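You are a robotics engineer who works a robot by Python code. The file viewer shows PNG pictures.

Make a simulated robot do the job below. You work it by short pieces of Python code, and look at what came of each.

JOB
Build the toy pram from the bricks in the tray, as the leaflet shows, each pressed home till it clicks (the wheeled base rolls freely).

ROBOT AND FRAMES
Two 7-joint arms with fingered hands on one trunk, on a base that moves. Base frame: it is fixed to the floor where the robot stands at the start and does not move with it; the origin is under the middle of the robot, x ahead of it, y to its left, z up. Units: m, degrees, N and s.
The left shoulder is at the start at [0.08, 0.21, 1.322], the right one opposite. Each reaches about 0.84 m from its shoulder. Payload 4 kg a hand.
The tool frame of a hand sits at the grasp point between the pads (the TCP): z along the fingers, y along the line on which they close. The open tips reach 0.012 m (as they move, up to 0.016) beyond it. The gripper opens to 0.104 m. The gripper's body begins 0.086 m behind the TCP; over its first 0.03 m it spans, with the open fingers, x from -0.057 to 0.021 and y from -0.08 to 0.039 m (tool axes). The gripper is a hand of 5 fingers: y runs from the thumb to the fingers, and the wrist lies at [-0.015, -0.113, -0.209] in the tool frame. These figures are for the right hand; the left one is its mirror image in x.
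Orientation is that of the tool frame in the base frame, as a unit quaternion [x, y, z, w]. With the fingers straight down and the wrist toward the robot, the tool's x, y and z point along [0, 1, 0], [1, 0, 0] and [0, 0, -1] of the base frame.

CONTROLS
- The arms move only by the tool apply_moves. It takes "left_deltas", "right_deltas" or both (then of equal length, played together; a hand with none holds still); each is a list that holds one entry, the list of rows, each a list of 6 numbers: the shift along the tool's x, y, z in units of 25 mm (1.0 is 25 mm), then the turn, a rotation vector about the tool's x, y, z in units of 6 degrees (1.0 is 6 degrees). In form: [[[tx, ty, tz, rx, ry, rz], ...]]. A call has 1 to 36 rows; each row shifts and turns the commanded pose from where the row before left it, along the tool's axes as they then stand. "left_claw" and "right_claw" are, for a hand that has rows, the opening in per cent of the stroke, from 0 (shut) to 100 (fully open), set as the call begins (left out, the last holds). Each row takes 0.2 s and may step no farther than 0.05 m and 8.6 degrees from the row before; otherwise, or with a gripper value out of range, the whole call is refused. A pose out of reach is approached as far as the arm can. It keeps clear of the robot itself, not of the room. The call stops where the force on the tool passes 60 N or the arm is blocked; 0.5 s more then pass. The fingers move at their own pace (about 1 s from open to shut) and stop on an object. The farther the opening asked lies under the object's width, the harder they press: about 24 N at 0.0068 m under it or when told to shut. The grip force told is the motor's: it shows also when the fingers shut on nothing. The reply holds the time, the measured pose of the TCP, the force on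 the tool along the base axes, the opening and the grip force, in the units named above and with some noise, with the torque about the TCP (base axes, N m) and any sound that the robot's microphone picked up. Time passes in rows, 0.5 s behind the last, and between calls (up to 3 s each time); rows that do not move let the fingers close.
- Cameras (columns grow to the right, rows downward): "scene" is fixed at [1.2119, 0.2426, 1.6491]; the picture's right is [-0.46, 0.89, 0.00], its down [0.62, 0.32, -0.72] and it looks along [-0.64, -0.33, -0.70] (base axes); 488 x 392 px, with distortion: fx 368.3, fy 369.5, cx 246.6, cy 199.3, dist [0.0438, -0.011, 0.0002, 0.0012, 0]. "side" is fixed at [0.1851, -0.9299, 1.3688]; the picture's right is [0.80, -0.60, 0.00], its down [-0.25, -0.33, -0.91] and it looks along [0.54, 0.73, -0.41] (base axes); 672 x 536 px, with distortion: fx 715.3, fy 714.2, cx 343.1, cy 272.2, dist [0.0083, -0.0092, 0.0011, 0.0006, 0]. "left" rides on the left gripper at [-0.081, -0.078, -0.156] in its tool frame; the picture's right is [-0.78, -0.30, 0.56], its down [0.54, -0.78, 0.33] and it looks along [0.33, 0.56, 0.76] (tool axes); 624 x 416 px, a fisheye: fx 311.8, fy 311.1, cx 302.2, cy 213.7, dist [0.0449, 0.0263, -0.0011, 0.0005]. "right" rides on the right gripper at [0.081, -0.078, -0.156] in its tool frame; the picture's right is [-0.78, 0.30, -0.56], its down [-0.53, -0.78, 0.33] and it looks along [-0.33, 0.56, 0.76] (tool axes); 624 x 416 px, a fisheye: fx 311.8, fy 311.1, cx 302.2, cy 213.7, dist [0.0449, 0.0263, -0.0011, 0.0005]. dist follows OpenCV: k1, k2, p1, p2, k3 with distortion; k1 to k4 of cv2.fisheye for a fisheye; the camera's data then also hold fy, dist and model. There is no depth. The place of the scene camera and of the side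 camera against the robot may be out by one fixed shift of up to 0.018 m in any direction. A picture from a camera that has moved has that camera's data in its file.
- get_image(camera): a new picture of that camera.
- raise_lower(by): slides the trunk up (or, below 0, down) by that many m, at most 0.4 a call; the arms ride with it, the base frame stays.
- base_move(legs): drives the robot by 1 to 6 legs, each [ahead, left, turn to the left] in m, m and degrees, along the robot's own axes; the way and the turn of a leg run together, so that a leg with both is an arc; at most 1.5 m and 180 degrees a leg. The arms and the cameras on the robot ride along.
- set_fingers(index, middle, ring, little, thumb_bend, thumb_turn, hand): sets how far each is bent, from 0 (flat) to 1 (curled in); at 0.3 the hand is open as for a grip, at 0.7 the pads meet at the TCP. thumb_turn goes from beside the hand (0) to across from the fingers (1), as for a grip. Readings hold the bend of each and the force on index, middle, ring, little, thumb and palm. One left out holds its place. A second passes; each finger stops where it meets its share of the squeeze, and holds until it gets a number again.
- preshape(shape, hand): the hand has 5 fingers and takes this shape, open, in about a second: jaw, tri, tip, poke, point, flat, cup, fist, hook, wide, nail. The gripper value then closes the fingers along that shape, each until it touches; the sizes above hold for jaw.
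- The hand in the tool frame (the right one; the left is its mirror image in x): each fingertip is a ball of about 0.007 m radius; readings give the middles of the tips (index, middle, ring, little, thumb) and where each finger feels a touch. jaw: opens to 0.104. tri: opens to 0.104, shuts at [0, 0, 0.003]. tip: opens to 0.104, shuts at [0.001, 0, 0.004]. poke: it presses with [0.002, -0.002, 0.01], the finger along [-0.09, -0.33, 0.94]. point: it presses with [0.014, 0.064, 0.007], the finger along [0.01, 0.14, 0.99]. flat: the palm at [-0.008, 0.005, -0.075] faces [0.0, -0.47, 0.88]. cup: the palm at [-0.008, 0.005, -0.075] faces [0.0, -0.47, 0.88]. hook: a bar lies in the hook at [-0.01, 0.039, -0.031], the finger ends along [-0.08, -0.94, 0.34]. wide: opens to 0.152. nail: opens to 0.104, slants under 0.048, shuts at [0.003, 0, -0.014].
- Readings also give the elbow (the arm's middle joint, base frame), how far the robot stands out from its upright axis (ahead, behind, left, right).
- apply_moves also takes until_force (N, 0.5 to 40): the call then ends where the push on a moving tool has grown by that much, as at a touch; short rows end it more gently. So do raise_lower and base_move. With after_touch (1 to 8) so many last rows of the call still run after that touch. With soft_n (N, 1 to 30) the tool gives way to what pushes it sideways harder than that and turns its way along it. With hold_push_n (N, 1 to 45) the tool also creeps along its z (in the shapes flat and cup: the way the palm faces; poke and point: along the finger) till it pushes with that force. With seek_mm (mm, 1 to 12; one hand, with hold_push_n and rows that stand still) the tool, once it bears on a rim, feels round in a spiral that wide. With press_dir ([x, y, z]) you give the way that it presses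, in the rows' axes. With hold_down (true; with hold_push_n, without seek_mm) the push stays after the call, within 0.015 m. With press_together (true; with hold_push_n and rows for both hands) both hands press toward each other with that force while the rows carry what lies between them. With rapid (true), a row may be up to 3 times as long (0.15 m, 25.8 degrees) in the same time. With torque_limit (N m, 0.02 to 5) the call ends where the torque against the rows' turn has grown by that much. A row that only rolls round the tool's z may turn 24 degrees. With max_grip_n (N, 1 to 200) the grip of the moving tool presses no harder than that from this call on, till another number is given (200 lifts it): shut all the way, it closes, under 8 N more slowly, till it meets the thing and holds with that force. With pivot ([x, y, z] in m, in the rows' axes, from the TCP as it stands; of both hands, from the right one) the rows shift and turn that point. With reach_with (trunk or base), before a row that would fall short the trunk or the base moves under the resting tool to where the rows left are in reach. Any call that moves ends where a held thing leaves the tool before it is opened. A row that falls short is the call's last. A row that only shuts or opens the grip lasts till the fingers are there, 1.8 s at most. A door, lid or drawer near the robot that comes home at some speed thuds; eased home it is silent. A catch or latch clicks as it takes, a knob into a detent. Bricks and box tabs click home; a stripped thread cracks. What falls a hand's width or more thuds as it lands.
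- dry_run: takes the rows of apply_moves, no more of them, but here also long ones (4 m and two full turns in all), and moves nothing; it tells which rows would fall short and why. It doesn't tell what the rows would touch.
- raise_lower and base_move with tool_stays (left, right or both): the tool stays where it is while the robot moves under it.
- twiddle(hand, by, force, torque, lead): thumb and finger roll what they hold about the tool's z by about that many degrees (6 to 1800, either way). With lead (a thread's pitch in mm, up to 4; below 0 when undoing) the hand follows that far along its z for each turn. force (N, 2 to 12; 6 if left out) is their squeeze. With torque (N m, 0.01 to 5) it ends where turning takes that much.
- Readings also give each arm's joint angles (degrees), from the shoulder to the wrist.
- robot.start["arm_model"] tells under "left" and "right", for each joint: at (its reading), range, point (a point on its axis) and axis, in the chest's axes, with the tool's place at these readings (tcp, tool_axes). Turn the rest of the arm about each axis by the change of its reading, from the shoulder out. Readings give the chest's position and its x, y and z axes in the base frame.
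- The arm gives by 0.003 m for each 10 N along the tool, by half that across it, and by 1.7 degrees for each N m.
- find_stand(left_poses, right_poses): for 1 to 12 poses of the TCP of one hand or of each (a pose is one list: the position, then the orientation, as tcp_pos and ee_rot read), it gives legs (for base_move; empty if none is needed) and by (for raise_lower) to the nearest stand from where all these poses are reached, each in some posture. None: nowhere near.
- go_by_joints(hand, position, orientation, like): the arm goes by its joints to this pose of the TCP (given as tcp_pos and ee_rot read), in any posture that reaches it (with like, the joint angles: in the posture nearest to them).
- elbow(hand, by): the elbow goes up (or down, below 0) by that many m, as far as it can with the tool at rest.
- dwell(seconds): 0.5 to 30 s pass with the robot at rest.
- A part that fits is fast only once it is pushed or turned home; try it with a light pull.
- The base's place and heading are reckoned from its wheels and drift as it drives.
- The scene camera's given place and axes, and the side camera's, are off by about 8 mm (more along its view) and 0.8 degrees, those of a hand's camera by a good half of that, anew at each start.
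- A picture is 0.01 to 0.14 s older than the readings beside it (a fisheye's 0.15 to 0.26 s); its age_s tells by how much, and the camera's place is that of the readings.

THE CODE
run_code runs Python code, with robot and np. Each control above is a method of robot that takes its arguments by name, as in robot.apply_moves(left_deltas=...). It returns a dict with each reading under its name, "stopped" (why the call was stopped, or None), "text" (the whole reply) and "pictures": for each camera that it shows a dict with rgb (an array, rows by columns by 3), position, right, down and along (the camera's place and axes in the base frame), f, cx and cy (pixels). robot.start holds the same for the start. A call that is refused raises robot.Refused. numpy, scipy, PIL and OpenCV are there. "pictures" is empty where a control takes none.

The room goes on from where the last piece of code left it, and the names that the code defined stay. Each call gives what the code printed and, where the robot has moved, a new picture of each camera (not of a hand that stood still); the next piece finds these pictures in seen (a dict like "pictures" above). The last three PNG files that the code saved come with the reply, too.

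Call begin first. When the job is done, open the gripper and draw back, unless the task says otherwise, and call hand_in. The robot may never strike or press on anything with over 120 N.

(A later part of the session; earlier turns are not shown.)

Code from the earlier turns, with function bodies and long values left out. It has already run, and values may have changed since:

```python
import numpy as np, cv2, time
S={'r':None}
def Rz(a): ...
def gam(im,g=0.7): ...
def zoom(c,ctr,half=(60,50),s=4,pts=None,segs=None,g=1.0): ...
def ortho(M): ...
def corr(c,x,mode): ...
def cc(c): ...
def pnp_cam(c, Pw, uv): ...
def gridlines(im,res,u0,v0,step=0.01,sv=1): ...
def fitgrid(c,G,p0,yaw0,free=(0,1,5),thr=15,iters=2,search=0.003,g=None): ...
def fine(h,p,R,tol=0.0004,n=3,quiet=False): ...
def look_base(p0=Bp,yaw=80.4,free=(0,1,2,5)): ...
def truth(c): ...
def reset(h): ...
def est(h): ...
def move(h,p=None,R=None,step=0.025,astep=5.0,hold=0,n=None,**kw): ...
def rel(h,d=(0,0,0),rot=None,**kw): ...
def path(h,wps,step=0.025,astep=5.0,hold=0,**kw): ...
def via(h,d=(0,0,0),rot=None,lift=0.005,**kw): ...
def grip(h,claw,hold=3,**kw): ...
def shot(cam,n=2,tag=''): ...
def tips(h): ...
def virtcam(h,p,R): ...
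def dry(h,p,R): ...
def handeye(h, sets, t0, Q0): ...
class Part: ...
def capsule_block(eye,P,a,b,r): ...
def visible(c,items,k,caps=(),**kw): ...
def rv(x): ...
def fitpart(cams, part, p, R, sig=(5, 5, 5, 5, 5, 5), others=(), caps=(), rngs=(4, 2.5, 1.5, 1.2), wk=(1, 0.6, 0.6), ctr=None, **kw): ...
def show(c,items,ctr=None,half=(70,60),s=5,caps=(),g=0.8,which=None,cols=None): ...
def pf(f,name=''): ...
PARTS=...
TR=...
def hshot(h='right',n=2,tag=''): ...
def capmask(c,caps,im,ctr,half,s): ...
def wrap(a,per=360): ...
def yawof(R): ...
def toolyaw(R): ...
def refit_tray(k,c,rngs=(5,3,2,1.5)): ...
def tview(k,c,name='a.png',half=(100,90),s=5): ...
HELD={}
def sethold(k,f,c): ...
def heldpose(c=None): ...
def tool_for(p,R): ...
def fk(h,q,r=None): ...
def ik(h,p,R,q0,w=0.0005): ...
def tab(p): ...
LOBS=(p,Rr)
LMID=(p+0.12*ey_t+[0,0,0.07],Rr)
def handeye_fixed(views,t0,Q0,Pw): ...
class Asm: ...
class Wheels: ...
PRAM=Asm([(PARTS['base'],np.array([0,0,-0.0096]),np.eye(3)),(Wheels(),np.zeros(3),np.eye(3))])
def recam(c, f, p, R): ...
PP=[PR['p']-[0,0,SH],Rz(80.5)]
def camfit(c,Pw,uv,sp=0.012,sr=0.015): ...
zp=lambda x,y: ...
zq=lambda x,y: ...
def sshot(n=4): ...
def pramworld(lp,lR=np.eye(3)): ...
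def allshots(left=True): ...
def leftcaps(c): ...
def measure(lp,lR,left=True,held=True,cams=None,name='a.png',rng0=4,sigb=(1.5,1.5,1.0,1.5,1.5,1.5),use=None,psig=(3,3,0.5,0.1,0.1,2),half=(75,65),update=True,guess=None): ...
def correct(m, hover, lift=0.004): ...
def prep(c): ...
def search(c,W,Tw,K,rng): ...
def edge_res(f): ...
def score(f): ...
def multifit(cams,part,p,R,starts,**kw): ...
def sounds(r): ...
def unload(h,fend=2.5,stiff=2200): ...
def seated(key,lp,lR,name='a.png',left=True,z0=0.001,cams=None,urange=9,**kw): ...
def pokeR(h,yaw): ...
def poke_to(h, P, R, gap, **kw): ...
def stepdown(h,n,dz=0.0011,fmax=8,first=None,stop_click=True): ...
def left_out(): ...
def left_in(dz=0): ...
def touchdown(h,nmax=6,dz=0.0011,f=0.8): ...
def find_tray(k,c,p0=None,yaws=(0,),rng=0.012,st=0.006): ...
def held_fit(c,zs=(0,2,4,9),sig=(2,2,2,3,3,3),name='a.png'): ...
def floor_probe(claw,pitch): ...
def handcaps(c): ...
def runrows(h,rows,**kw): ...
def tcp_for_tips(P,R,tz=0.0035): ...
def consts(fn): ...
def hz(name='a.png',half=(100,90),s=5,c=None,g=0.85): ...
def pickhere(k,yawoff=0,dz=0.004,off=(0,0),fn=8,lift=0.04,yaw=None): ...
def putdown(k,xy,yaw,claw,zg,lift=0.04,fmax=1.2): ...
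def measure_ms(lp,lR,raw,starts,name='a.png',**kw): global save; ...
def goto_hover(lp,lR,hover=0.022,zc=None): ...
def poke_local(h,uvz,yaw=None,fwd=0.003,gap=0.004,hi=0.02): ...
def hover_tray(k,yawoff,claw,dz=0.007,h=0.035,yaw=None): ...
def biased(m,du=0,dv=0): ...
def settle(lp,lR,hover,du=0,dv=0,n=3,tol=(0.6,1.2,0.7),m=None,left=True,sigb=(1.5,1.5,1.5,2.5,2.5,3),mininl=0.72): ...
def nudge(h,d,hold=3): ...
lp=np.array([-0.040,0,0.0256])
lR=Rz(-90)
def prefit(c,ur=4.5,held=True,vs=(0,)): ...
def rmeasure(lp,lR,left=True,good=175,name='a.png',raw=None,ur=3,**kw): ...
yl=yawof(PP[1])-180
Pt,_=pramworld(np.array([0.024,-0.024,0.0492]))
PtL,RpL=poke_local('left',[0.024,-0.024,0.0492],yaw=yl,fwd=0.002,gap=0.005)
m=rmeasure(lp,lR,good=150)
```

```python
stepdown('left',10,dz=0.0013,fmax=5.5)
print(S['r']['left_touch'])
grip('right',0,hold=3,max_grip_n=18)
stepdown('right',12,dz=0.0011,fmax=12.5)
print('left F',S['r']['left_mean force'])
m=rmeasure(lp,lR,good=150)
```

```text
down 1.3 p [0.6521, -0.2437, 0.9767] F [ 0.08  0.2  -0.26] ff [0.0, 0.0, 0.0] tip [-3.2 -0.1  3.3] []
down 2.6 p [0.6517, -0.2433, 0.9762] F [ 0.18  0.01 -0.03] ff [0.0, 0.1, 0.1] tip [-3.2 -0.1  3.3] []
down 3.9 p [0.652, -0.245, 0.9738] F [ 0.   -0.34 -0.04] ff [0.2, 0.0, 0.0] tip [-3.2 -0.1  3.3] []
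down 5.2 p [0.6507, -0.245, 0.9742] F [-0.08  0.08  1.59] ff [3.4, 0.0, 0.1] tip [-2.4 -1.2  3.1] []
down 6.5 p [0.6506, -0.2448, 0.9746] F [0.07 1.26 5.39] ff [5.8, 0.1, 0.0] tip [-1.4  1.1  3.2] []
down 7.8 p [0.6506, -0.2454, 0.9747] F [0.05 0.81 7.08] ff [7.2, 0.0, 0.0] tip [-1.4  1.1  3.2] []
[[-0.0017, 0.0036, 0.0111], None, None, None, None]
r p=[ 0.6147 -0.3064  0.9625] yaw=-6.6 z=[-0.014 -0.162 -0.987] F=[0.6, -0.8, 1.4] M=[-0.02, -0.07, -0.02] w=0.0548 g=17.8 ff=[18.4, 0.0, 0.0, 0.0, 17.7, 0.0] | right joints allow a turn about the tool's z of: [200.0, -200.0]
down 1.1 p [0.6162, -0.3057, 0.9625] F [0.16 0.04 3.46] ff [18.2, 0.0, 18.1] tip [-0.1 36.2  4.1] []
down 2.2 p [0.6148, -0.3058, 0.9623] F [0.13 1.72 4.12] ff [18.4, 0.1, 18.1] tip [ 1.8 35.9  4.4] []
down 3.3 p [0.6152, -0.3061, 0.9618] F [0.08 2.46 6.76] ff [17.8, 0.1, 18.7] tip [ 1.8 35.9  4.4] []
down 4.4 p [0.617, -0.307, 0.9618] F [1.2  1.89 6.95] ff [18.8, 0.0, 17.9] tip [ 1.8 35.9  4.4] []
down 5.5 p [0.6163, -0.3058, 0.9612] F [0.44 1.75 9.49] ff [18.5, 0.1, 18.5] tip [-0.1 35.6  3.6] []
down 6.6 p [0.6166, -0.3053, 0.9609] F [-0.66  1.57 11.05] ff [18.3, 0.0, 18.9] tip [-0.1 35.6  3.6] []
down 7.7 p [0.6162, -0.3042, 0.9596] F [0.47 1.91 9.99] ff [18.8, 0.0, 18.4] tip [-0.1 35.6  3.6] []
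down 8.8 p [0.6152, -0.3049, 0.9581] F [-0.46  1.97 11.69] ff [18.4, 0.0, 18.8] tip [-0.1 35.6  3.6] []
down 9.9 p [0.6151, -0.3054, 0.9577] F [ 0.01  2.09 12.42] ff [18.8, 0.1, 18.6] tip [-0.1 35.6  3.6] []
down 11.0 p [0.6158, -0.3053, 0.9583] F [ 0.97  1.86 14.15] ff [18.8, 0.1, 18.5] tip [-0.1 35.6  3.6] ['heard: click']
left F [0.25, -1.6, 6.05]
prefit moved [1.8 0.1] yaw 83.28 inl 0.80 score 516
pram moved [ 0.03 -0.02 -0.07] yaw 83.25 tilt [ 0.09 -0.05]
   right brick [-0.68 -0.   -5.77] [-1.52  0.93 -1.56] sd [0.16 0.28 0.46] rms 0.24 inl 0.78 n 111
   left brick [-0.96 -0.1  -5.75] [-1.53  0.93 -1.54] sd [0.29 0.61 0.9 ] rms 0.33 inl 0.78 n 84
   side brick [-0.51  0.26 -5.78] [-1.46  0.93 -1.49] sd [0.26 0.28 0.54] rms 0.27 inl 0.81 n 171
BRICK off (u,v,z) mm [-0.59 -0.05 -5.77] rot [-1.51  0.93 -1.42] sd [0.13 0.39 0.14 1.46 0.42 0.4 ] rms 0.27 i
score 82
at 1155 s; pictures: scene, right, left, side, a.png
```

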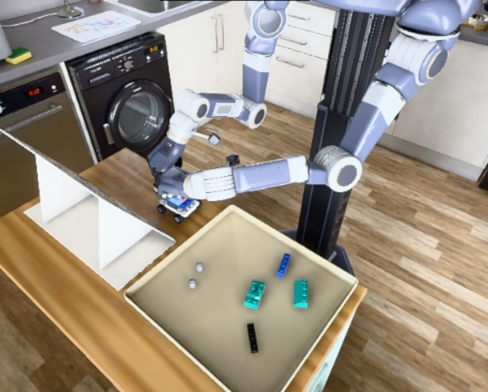

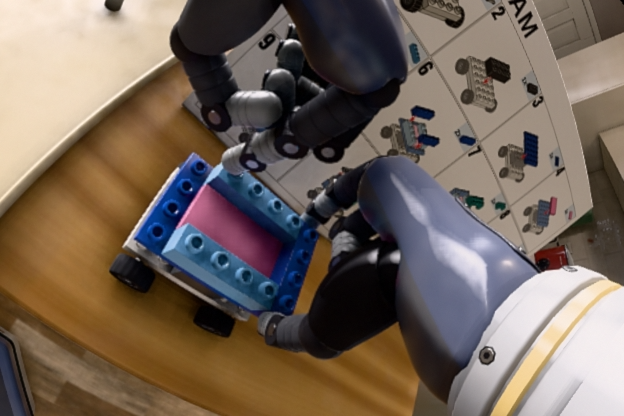

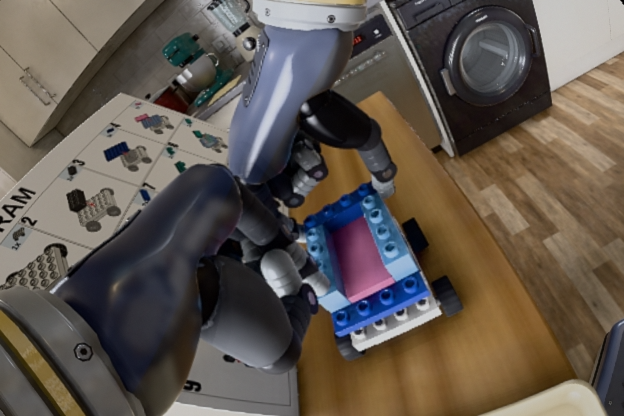

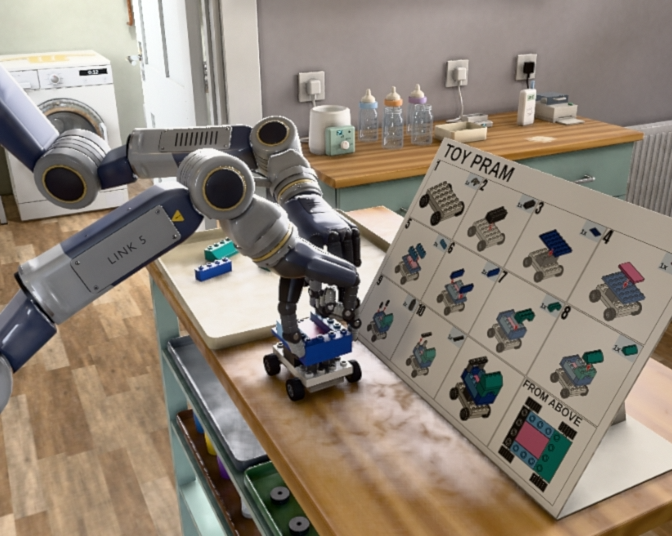

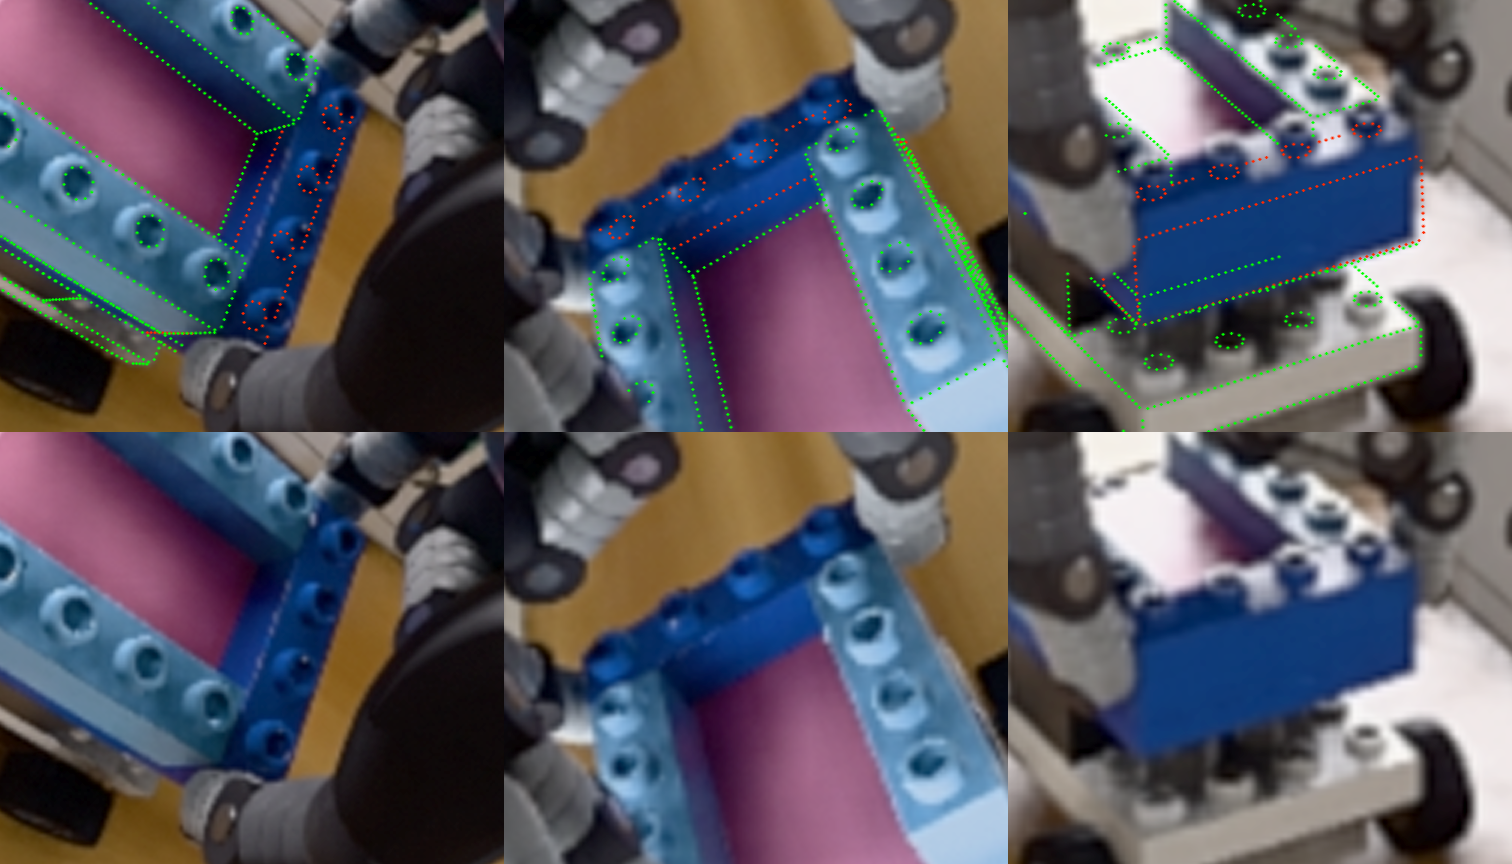

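```python
unload('right',fend=1.5,stiff=2000)
grip('right',74,hold=4)
rel('right',[0,0,0.04],step=0.006,hold=1,quiet=True)
unload('left',fend=1.2,stiff=1800)
rel('left',[0,0,0.012],step=0.004,hold=2,quiet=True)
def rseated(key,lp,lR,z0=0.0,left=True,ur=4.5,**kw):
    raw=allshots(left)
    HELD['part']=PARTS[TR[key][0]]
    prefit(raw[0],ur,held=False)
    return seated(key,lp,lR,z0=z0,cams=raw,urange=0,left=left,**kw)
m=rseated('blueB',lp,lR)
```

```text
unload F 14.23 up 5.6 []
  unload F 3.05 up 1.1 []
  unload F 3.12 up 1.1 []
  F 1.26
r p=[ 0.614  -0.3064  0.9586] yaw=-7.2 z=[-0.021 -0.157 -0.987] F=[-0.1, -0.6, 0.4] M=[-0.02, -0.04, 0.0] w=0.0762 g=0.0 ff=[0.0, 0.0, 0.0, 0.1, 0.0, 0.0] | right joints allow a turn about the tool's z of: [200.0, -200.0]
  unload F 5.76 up 2.2 []
  unload F 3.83 up 1.3 []
  unload F 2.49 up 1.1 []
  F 0.26
prefit moved [-5.3  1.2] yaw 82.62 inl 0.76 score 373
   right pram dx [-0.14  0.07  0.65  0.18  0.28 -0.13] rms 0.27 inl 0.81 n 1083
   left pram dx [-0.8   0.64  0.25  0.34  0.26 -0.07] rms 0.32 inl 0.77 n 1099
   side pram dx [ 1.56  0.46 -0.6  -0.09 -0.08 -0.04] rms 0.22 inl 0.90 n 882
pram moved [-2.84  0.16  0.07] yaw 82.83 tilt [ 0.05 -0.02]
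   scores [236. 236. 236. 236. 236.] [0.1, 0.1, 0.0, 0.0, 0.0]
   right brick [-0.98 -0.12 -0.11] [ 0.11  2.31 -0.25] sd [0.11 0.13 0.23] rms 0.24 inl 0.88 n 178
   left brick [-0.87 -0.02 -0.16] [ 0.11  2.22 -0.13] sd [0.09 0.24 0.42] rms 0.28 inl 0.81 n 142
   side brick [-1.09  0.52 -0.2 ] [0.14 2.23 0.17] sd [0.23 0.28 0.46] rms 0.24 inl 0.92 n 201
BRICK off (u,v,z) mm [-0.96  0.01 -0.18] rot [ 0.14  2.24 -0.32] sd [0.08 0.18 0.09 0.49 0.22 0.2 ] rms 0.27 inl 0.82
at 1171 s; pictures: scene, right, left, side, a.png
```

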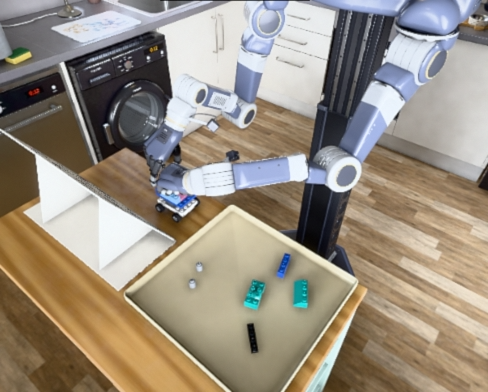

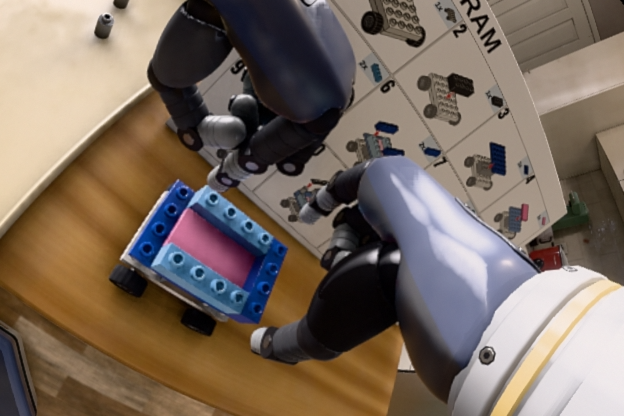

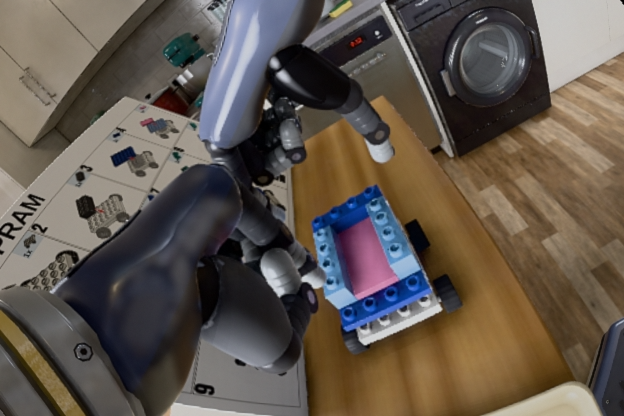

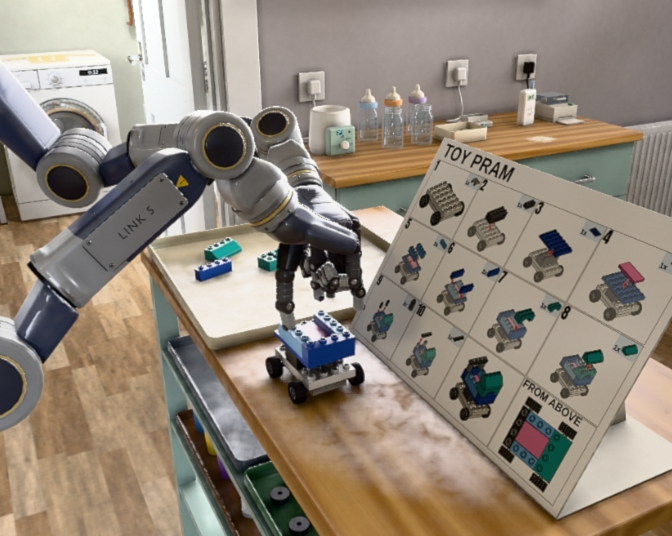

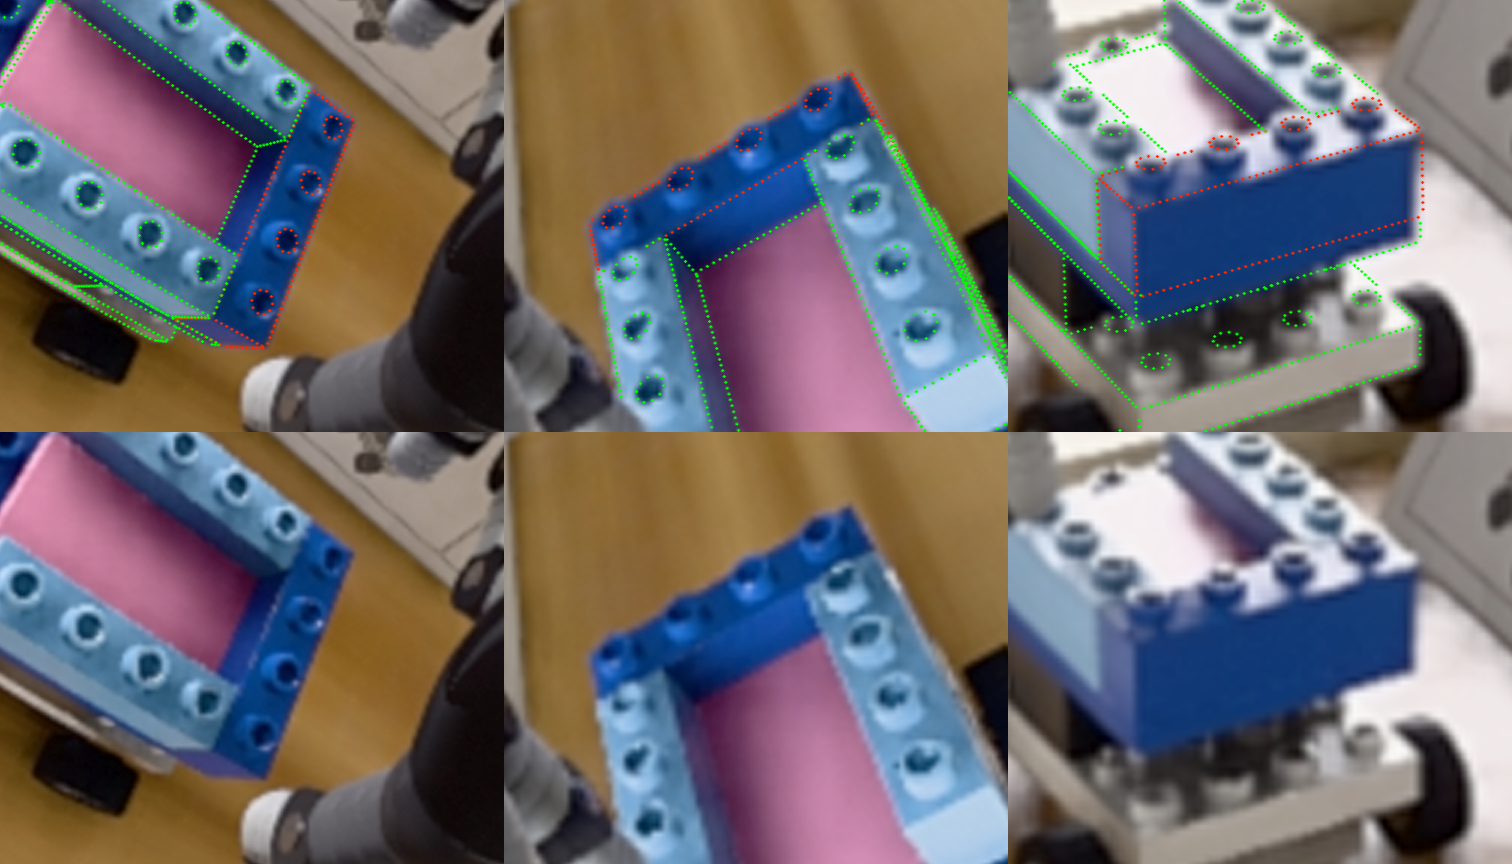

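```python
PRAM.items.append((PARTS['b14'],lp.copy(),lR.copy()))
path('left',[(est('left')[0]+[0,0.01,0.02],est('left')[1]),(LOBS[0]+[0,0,0.01],LOBS[1])],step=0.02,quiet=True)
left_out()
c=hover_tray('blueA',0,75,dz=0.005,h=0.03)
```

```text
left elbow [0.3804, 0.2481, 1.0353] [40.3, 20.7, 20.8, 97.8, 61.6, -70.6, -57.5]
7.5 every row is in reach
r p=[0.6646 0.0872 0.9359] yaw=7.7 z=[ 0.003 -0.003 -1.   ] F=[-0.5, 0.3, 0.6] M=[0.02, 0.01, 0.02] w=0.0762 g=0.0 ff=[0.0, 0.1, 0.0, 0.0, 0.1, 0.0] | right joints allow a turn about the tool's z of: [90.0, -120.0]
blueA p [0.6705 0.0871 0.8877] yaw 7.52 tilt [0. 0.] sd [0.15 0.11 0.31 0.   0.   0.14] rms 0.28 inl 0.87 n 232
elbow [0.3983, -0.1969, 1.079]
at 1185 s; pictures: scene, right, left, side, a.png
```

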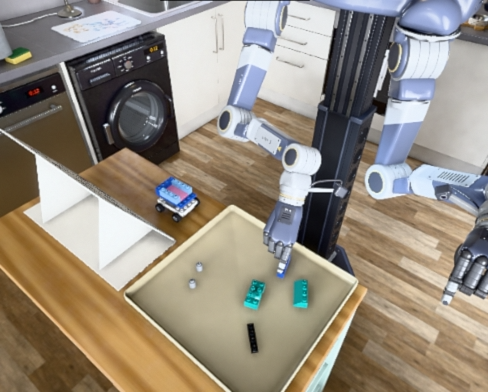

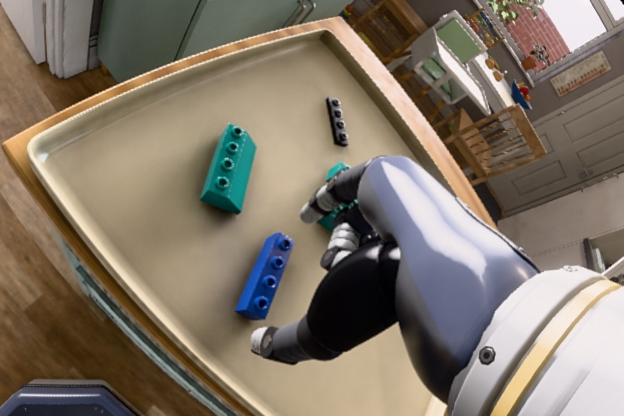

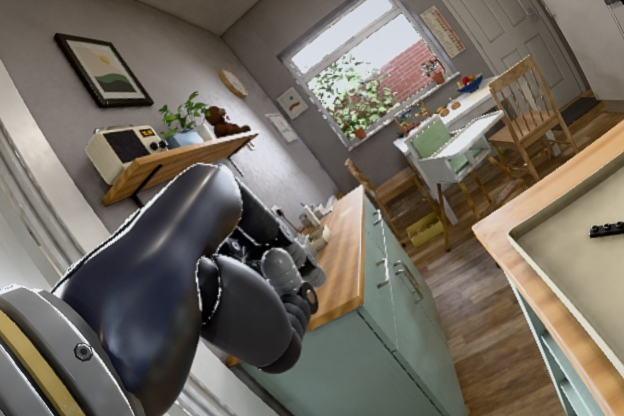

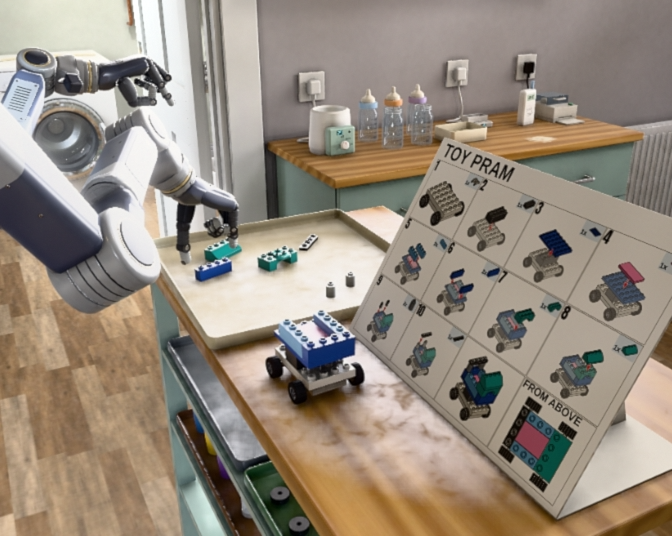

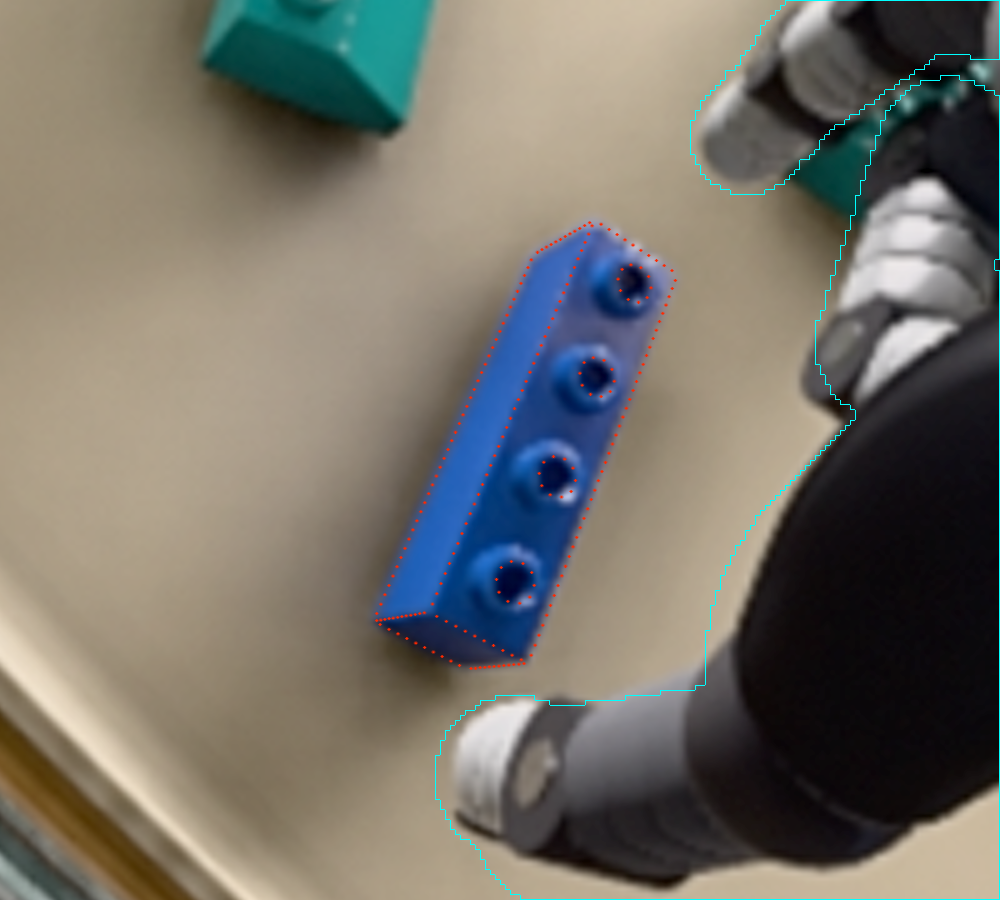

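```python
def left_in2(d):
    d=np.array(d,float)
    path('left',[(LMID[0]+d*[1,1,0],LMID[1],0.03),(LOBS[0]+d,LOBS[1],0.015)],astep=6,quiet=True,hold=2)
    via('left',quiet=True)
    print('left elbow',S['r']['left_elbow'])
print(LMID[0],LOBS[0])
if pickhere('blueA',yawoff=0,dz=0.005,off=(-0.0004,0.0007),fn=8):
    c=hshot(); f=refit_tray('blueA',c); sethold('blueA',f,c)
    rel('right',[0,0,0.03],step=0.006,hold=2)
    c=hshot(); held_fit(c,zs=(0,2),name='b.png')
    if S['r']['right_width']>0.05:
        lp=np.array([0.040,0,0.0256]); lR=Rz(-90)
        goto_hover(lp+[0.004,0,0],lR,hover=0.028)
        left_in2([0.004,0.025,0.0])
        m=rmeasure(lp,lR,ur=6)
```

```text
[ 0.7054 -0.0753  1.0593] [ 0.6854 -0.1936  0.9893]
r p=[0.6702 0.0868 0.9242] yaw=7.7 z=[ 0.002 -0.004 -1.   ] F=[0.6, -0.1, -0.4] M=[-0.01, -0.05, -0.02] w=0.0762 g=0.0 ff=[0.0, 0.0, 0.1, 0.0, 0.0, 0.0] | right joints allow a turn about the tool's z of: [80.0, -120.0]
r p=[0.6704 0.0865 0.9051] yaw=7.7 z=[ 0.003 -0.003 -1.   ] F=[-0.3, -0.7, -0.3] M=[-0.02, 0.01, -0.01] w=0.0762 g=0.1 ff=[0.0, 0.0, 0.0, 0.0, 0.0, 0.0] | right joints allow a turn about the tool's z of: [80.0, -110.0]
r p=[0.6705 0.0865 0.9052] yaw=7.7 z=[ 0.003 -0.003 -1.   ] F=[0.4, -0.1, 0.3] M=[0.0, 0.0, 0.01] w=0.0579 g=7.6 ff=[7.6, 0.0, 0.0, 0.1, 7.4, 0.1] | right joints allow a turn about the tool's z of: [80.0, -110.0]
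[[0.0008, 0.0345, 0.0041], [-0.0089, -0.0024, -0.0586], [0.0, -0.0384, 0.0034]] [[-0.0001, 0.0308, 0.0036], None, None, None, [-0.0007, -0.0335, 0.0028]]
blueA p [0.6713 0.0867 0.8878] yaw 7.89 tilt [-0.  0.] sd [0.18 0.13 0.32 0.   0.   0.13] rms 0.24 inl 0.88 n 189
held blueA t [-0.03  0.25 18.  ] long axis [0.0058 1.     0.0005] up [-0.0006  0.0005 -1.    ]
r p=[0.6731 0.0865 0.9367] yaw=7.7 z=[ 0.003 -0.003 -1.   ] F=[0.4, -0.5, -0.2] M=[0.01, 0.01, 0.01] w=0.0579 g=7.8 ff=[7.4, 0.0, 0.0, 0.0, 7.6, 0.0] | right joints allow a turn about the tool's z of: [80.0, -120.0]
 p [0.6716 0.0867 0.9177] yaw 7.83 tilt [ 0.17 -0.05] sd [0.36 0.2  0.57 0.32 0.47 0.23] rms 0.18 inl 0.94 n 189
[126. 126. 126. 126.]
in tool [-0.   0.2 18.2] touch [[-0.0003, 0.031, 0.0039], None, None, None, [0.0006, -0.033, 0.0027]] tips [[0.8, 34.5, 4.1], [-8.9, -2.4, -58.6], [0.0, -38.4, 3.4]]
r p=[ 0.6273 -0.23    0.9869] yaw=-7.2 z=[ 0.001 -0.004 -1.   ] F=[0.0, 0.3, 0.2] M=[0.01, -0.02, 0.01] w=0.058 g=8.2 ff=[7.6, 0.0, 0.0, 0.0, 7.5, 0.0] | right joints allow a turn about the tool's z of: [70.0, -210.0]
left elbow [0.4311, 0.1775, 1.0545]
prefit moved [0.3 0.5] yaw 82.56 inl 0.80 score 173
pram moved [-0.29 -0.16  0.01] yaw 83.47 tilt [ 0.03 -0.05]
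   right brick [ 4.34 -0.19 28.26] [ 0.4   0.59 -0.28] sd [0.13 0.09 0.14] rms 0.26 inl 0.88 n 196
   left brick [ 4.14 -0.4  28.31] [ 0.35  0.54 -0.33] sd [0.13 0.29 0.44] rms 0.23 inl 0.85 n 166
   side brick [ 4.43  0.62 28.32] [ 0.32  0.52 -0.15] sd [0.27 0.31 0.53] rms 0.26 inl 0.94 n 167
BRICK off (u,v,z) mm [ 4.38 -0.15 28.36] rot [ 0.32  0.54 -0.25] sd [0.09 0.07 0.06 0.25 0.17 0.14] rms 0.26 i
score 275
at 1206 s; pictures: scene, right, left, side, b.png, a.png
```

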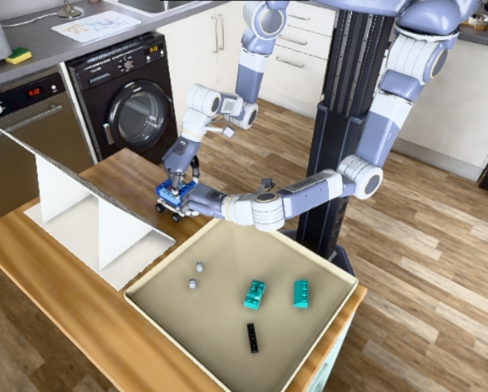

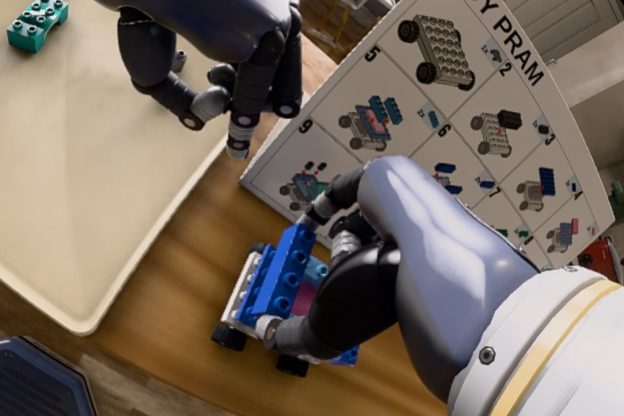

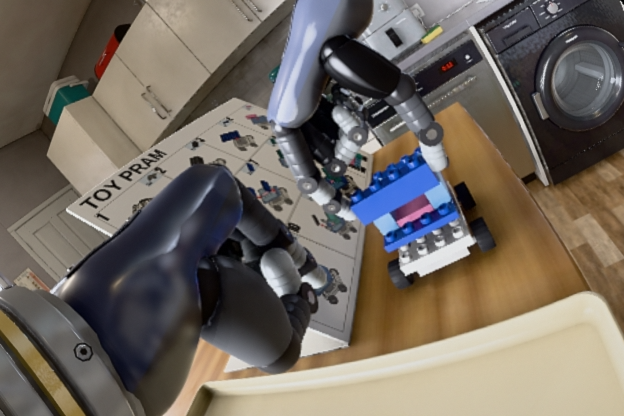

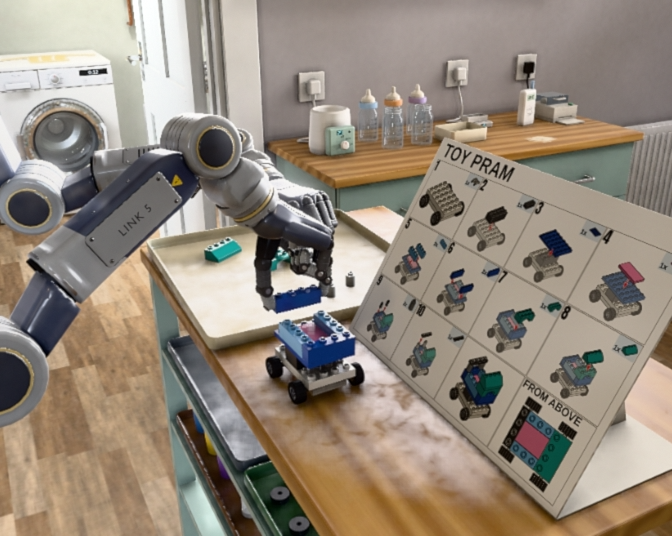

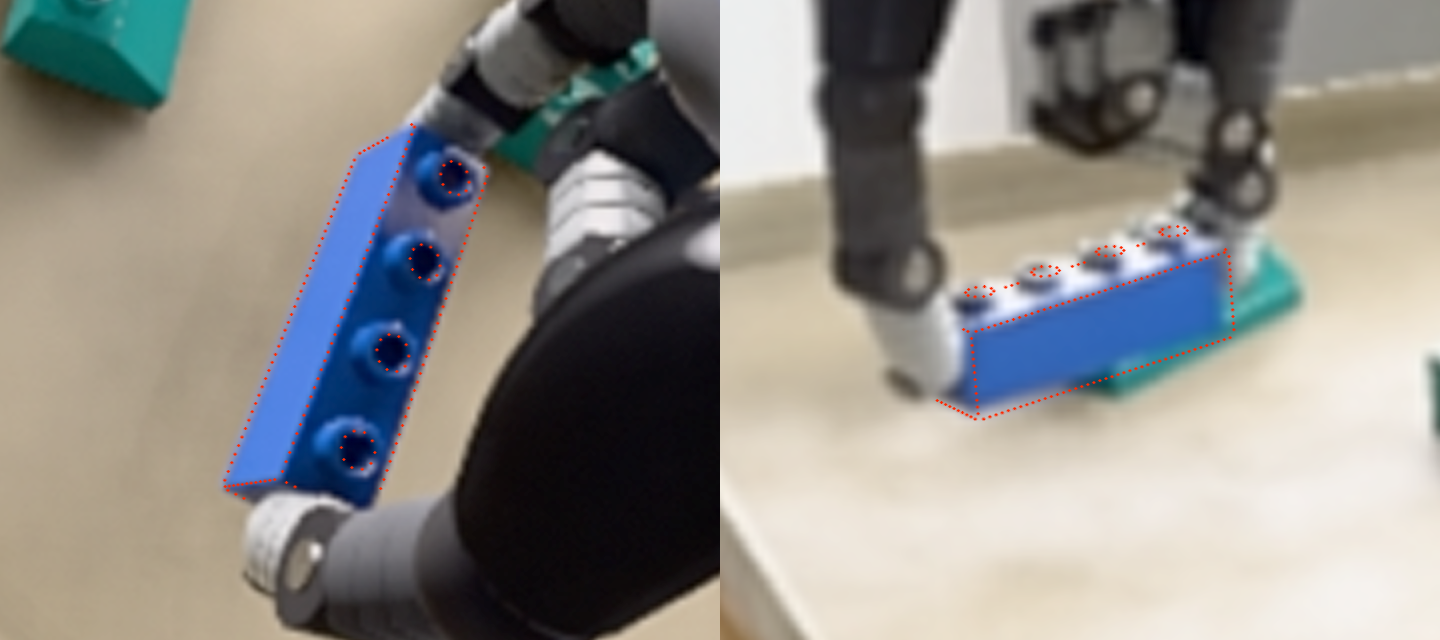

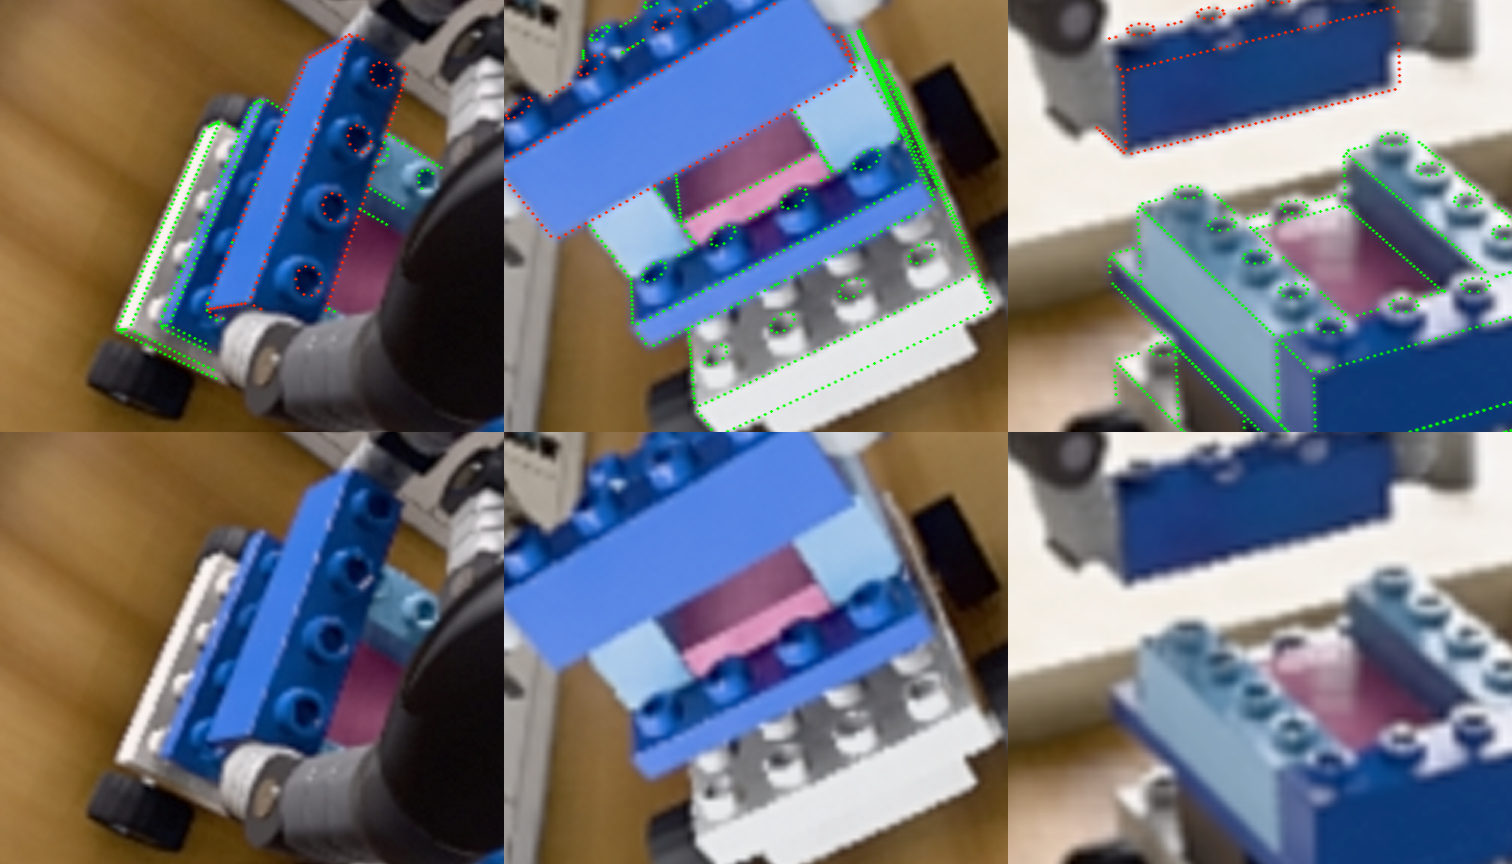

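```python
rel('right',[0,0,-0.020],step=0.003,hold=3)
m=rmeasure(lp,lR,good=200,name='b.png')
if m['score']>180 and abs(m['er']).max()<1.5:
    d=np.array([-(m['e'][0]-1.2),-m['e'][1],-(m['e'][2]-7.0)])*1e-3
    rel('right',PP[1]@d,step=0.0015,hold=3)
    m=rmeasure(lp,lR,good=200)
```

```text
r p=[ 0.6246 -0.2298  0.9662] yaw=-7.3 z=[ 0.001 -0.002 -1.   ] F=[-0.3, -0.6, 0.9] M=[0.04, -0.01, -0.02] w=0.0591 g=8.1 ff=[7.3, 0.0, 0.0, 0.1, 7.3, 0.0] | right joints allow a turn about the tool's z of: [70.0, -210.0]
prefit moved [-1.6  0.3] yaw 82.57 inl 0.84 score 148
pram moved [ 0.16  0.23 -0.02] yaw 83.09 tilt [0.03 0.  ]
   right brick [5.39 0.53 7.44] [ 0.11  0.23 -0.42] sd [0.13 0.09 0.15] rms 0.26 inl 0.86 n 195
   left brick [5.26 0.63 7.53] [ 0.02  0.19 -0.62] sd [0.12 0.25 0.39] rms 0.25 inl 0.82 n 174
   side brick [4.89 0.71 7.49] [ 0.01  0.2  -0.44] sd [0.29 0.34 0.63] rms 0.30 inl 0.80 n 136
BRICK off (u,v,z) mm [5.37 0.58 7.51] rot [ 0.04  0.19 -0.46] sd [0.09 0.08 0.07 0.26 0.19 0.15] rms 0.28 inl 
score 232
r p=[ 0.6262 -0.2346  0.9672] yaw=-7.3 z=[ 0.001 -0.002 -1.   ] F=[0.6, -0.5, 0.0] M=[0.03, -0.01, -0.01] w=0.0591 g=8.5 ff=[7.3, 0.0, 0.0, 0.1, 7.3, 0.1] | right joints allow a turn about the tool's z of: [70.0, -210.0]
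prefit moved [-1.   0.6] yaw 82.66 inl 0.86 score 177
pram moved [ 0.13  0.19 -0.02] yaw 83.14 tilt [ 0.04 -0.  ]
   right brick [ 1.28 -0.1   7.71] [ 0.06  0.67 -0.49] sd [0.13 0.09 0.14] rms 0.23 inl 0.89 n 196
   left brick [ 1.12 -0.19  7.76] [ 0.    0.62 -0.64] sd [0.12 0.25 0.39] rms 0.25 inl 0.86 n 175
   side brick [0.95 0.37 7.75] [-0.03  0.62 -0.3 ] sd [0.29 0.35 0.65] rms 0.30 inl 0.86 n 129
BRICK off (u,v,z) mm [ 1.28 -0.06  7.78] rot [-0.    0.62 -0.5 ] sd [0.09 0.08 0.07 0.25 0.19 0.15] rms 0.26 i
score 233
at 1212 s; pictures: scene, right, side, b.png, a.png
```

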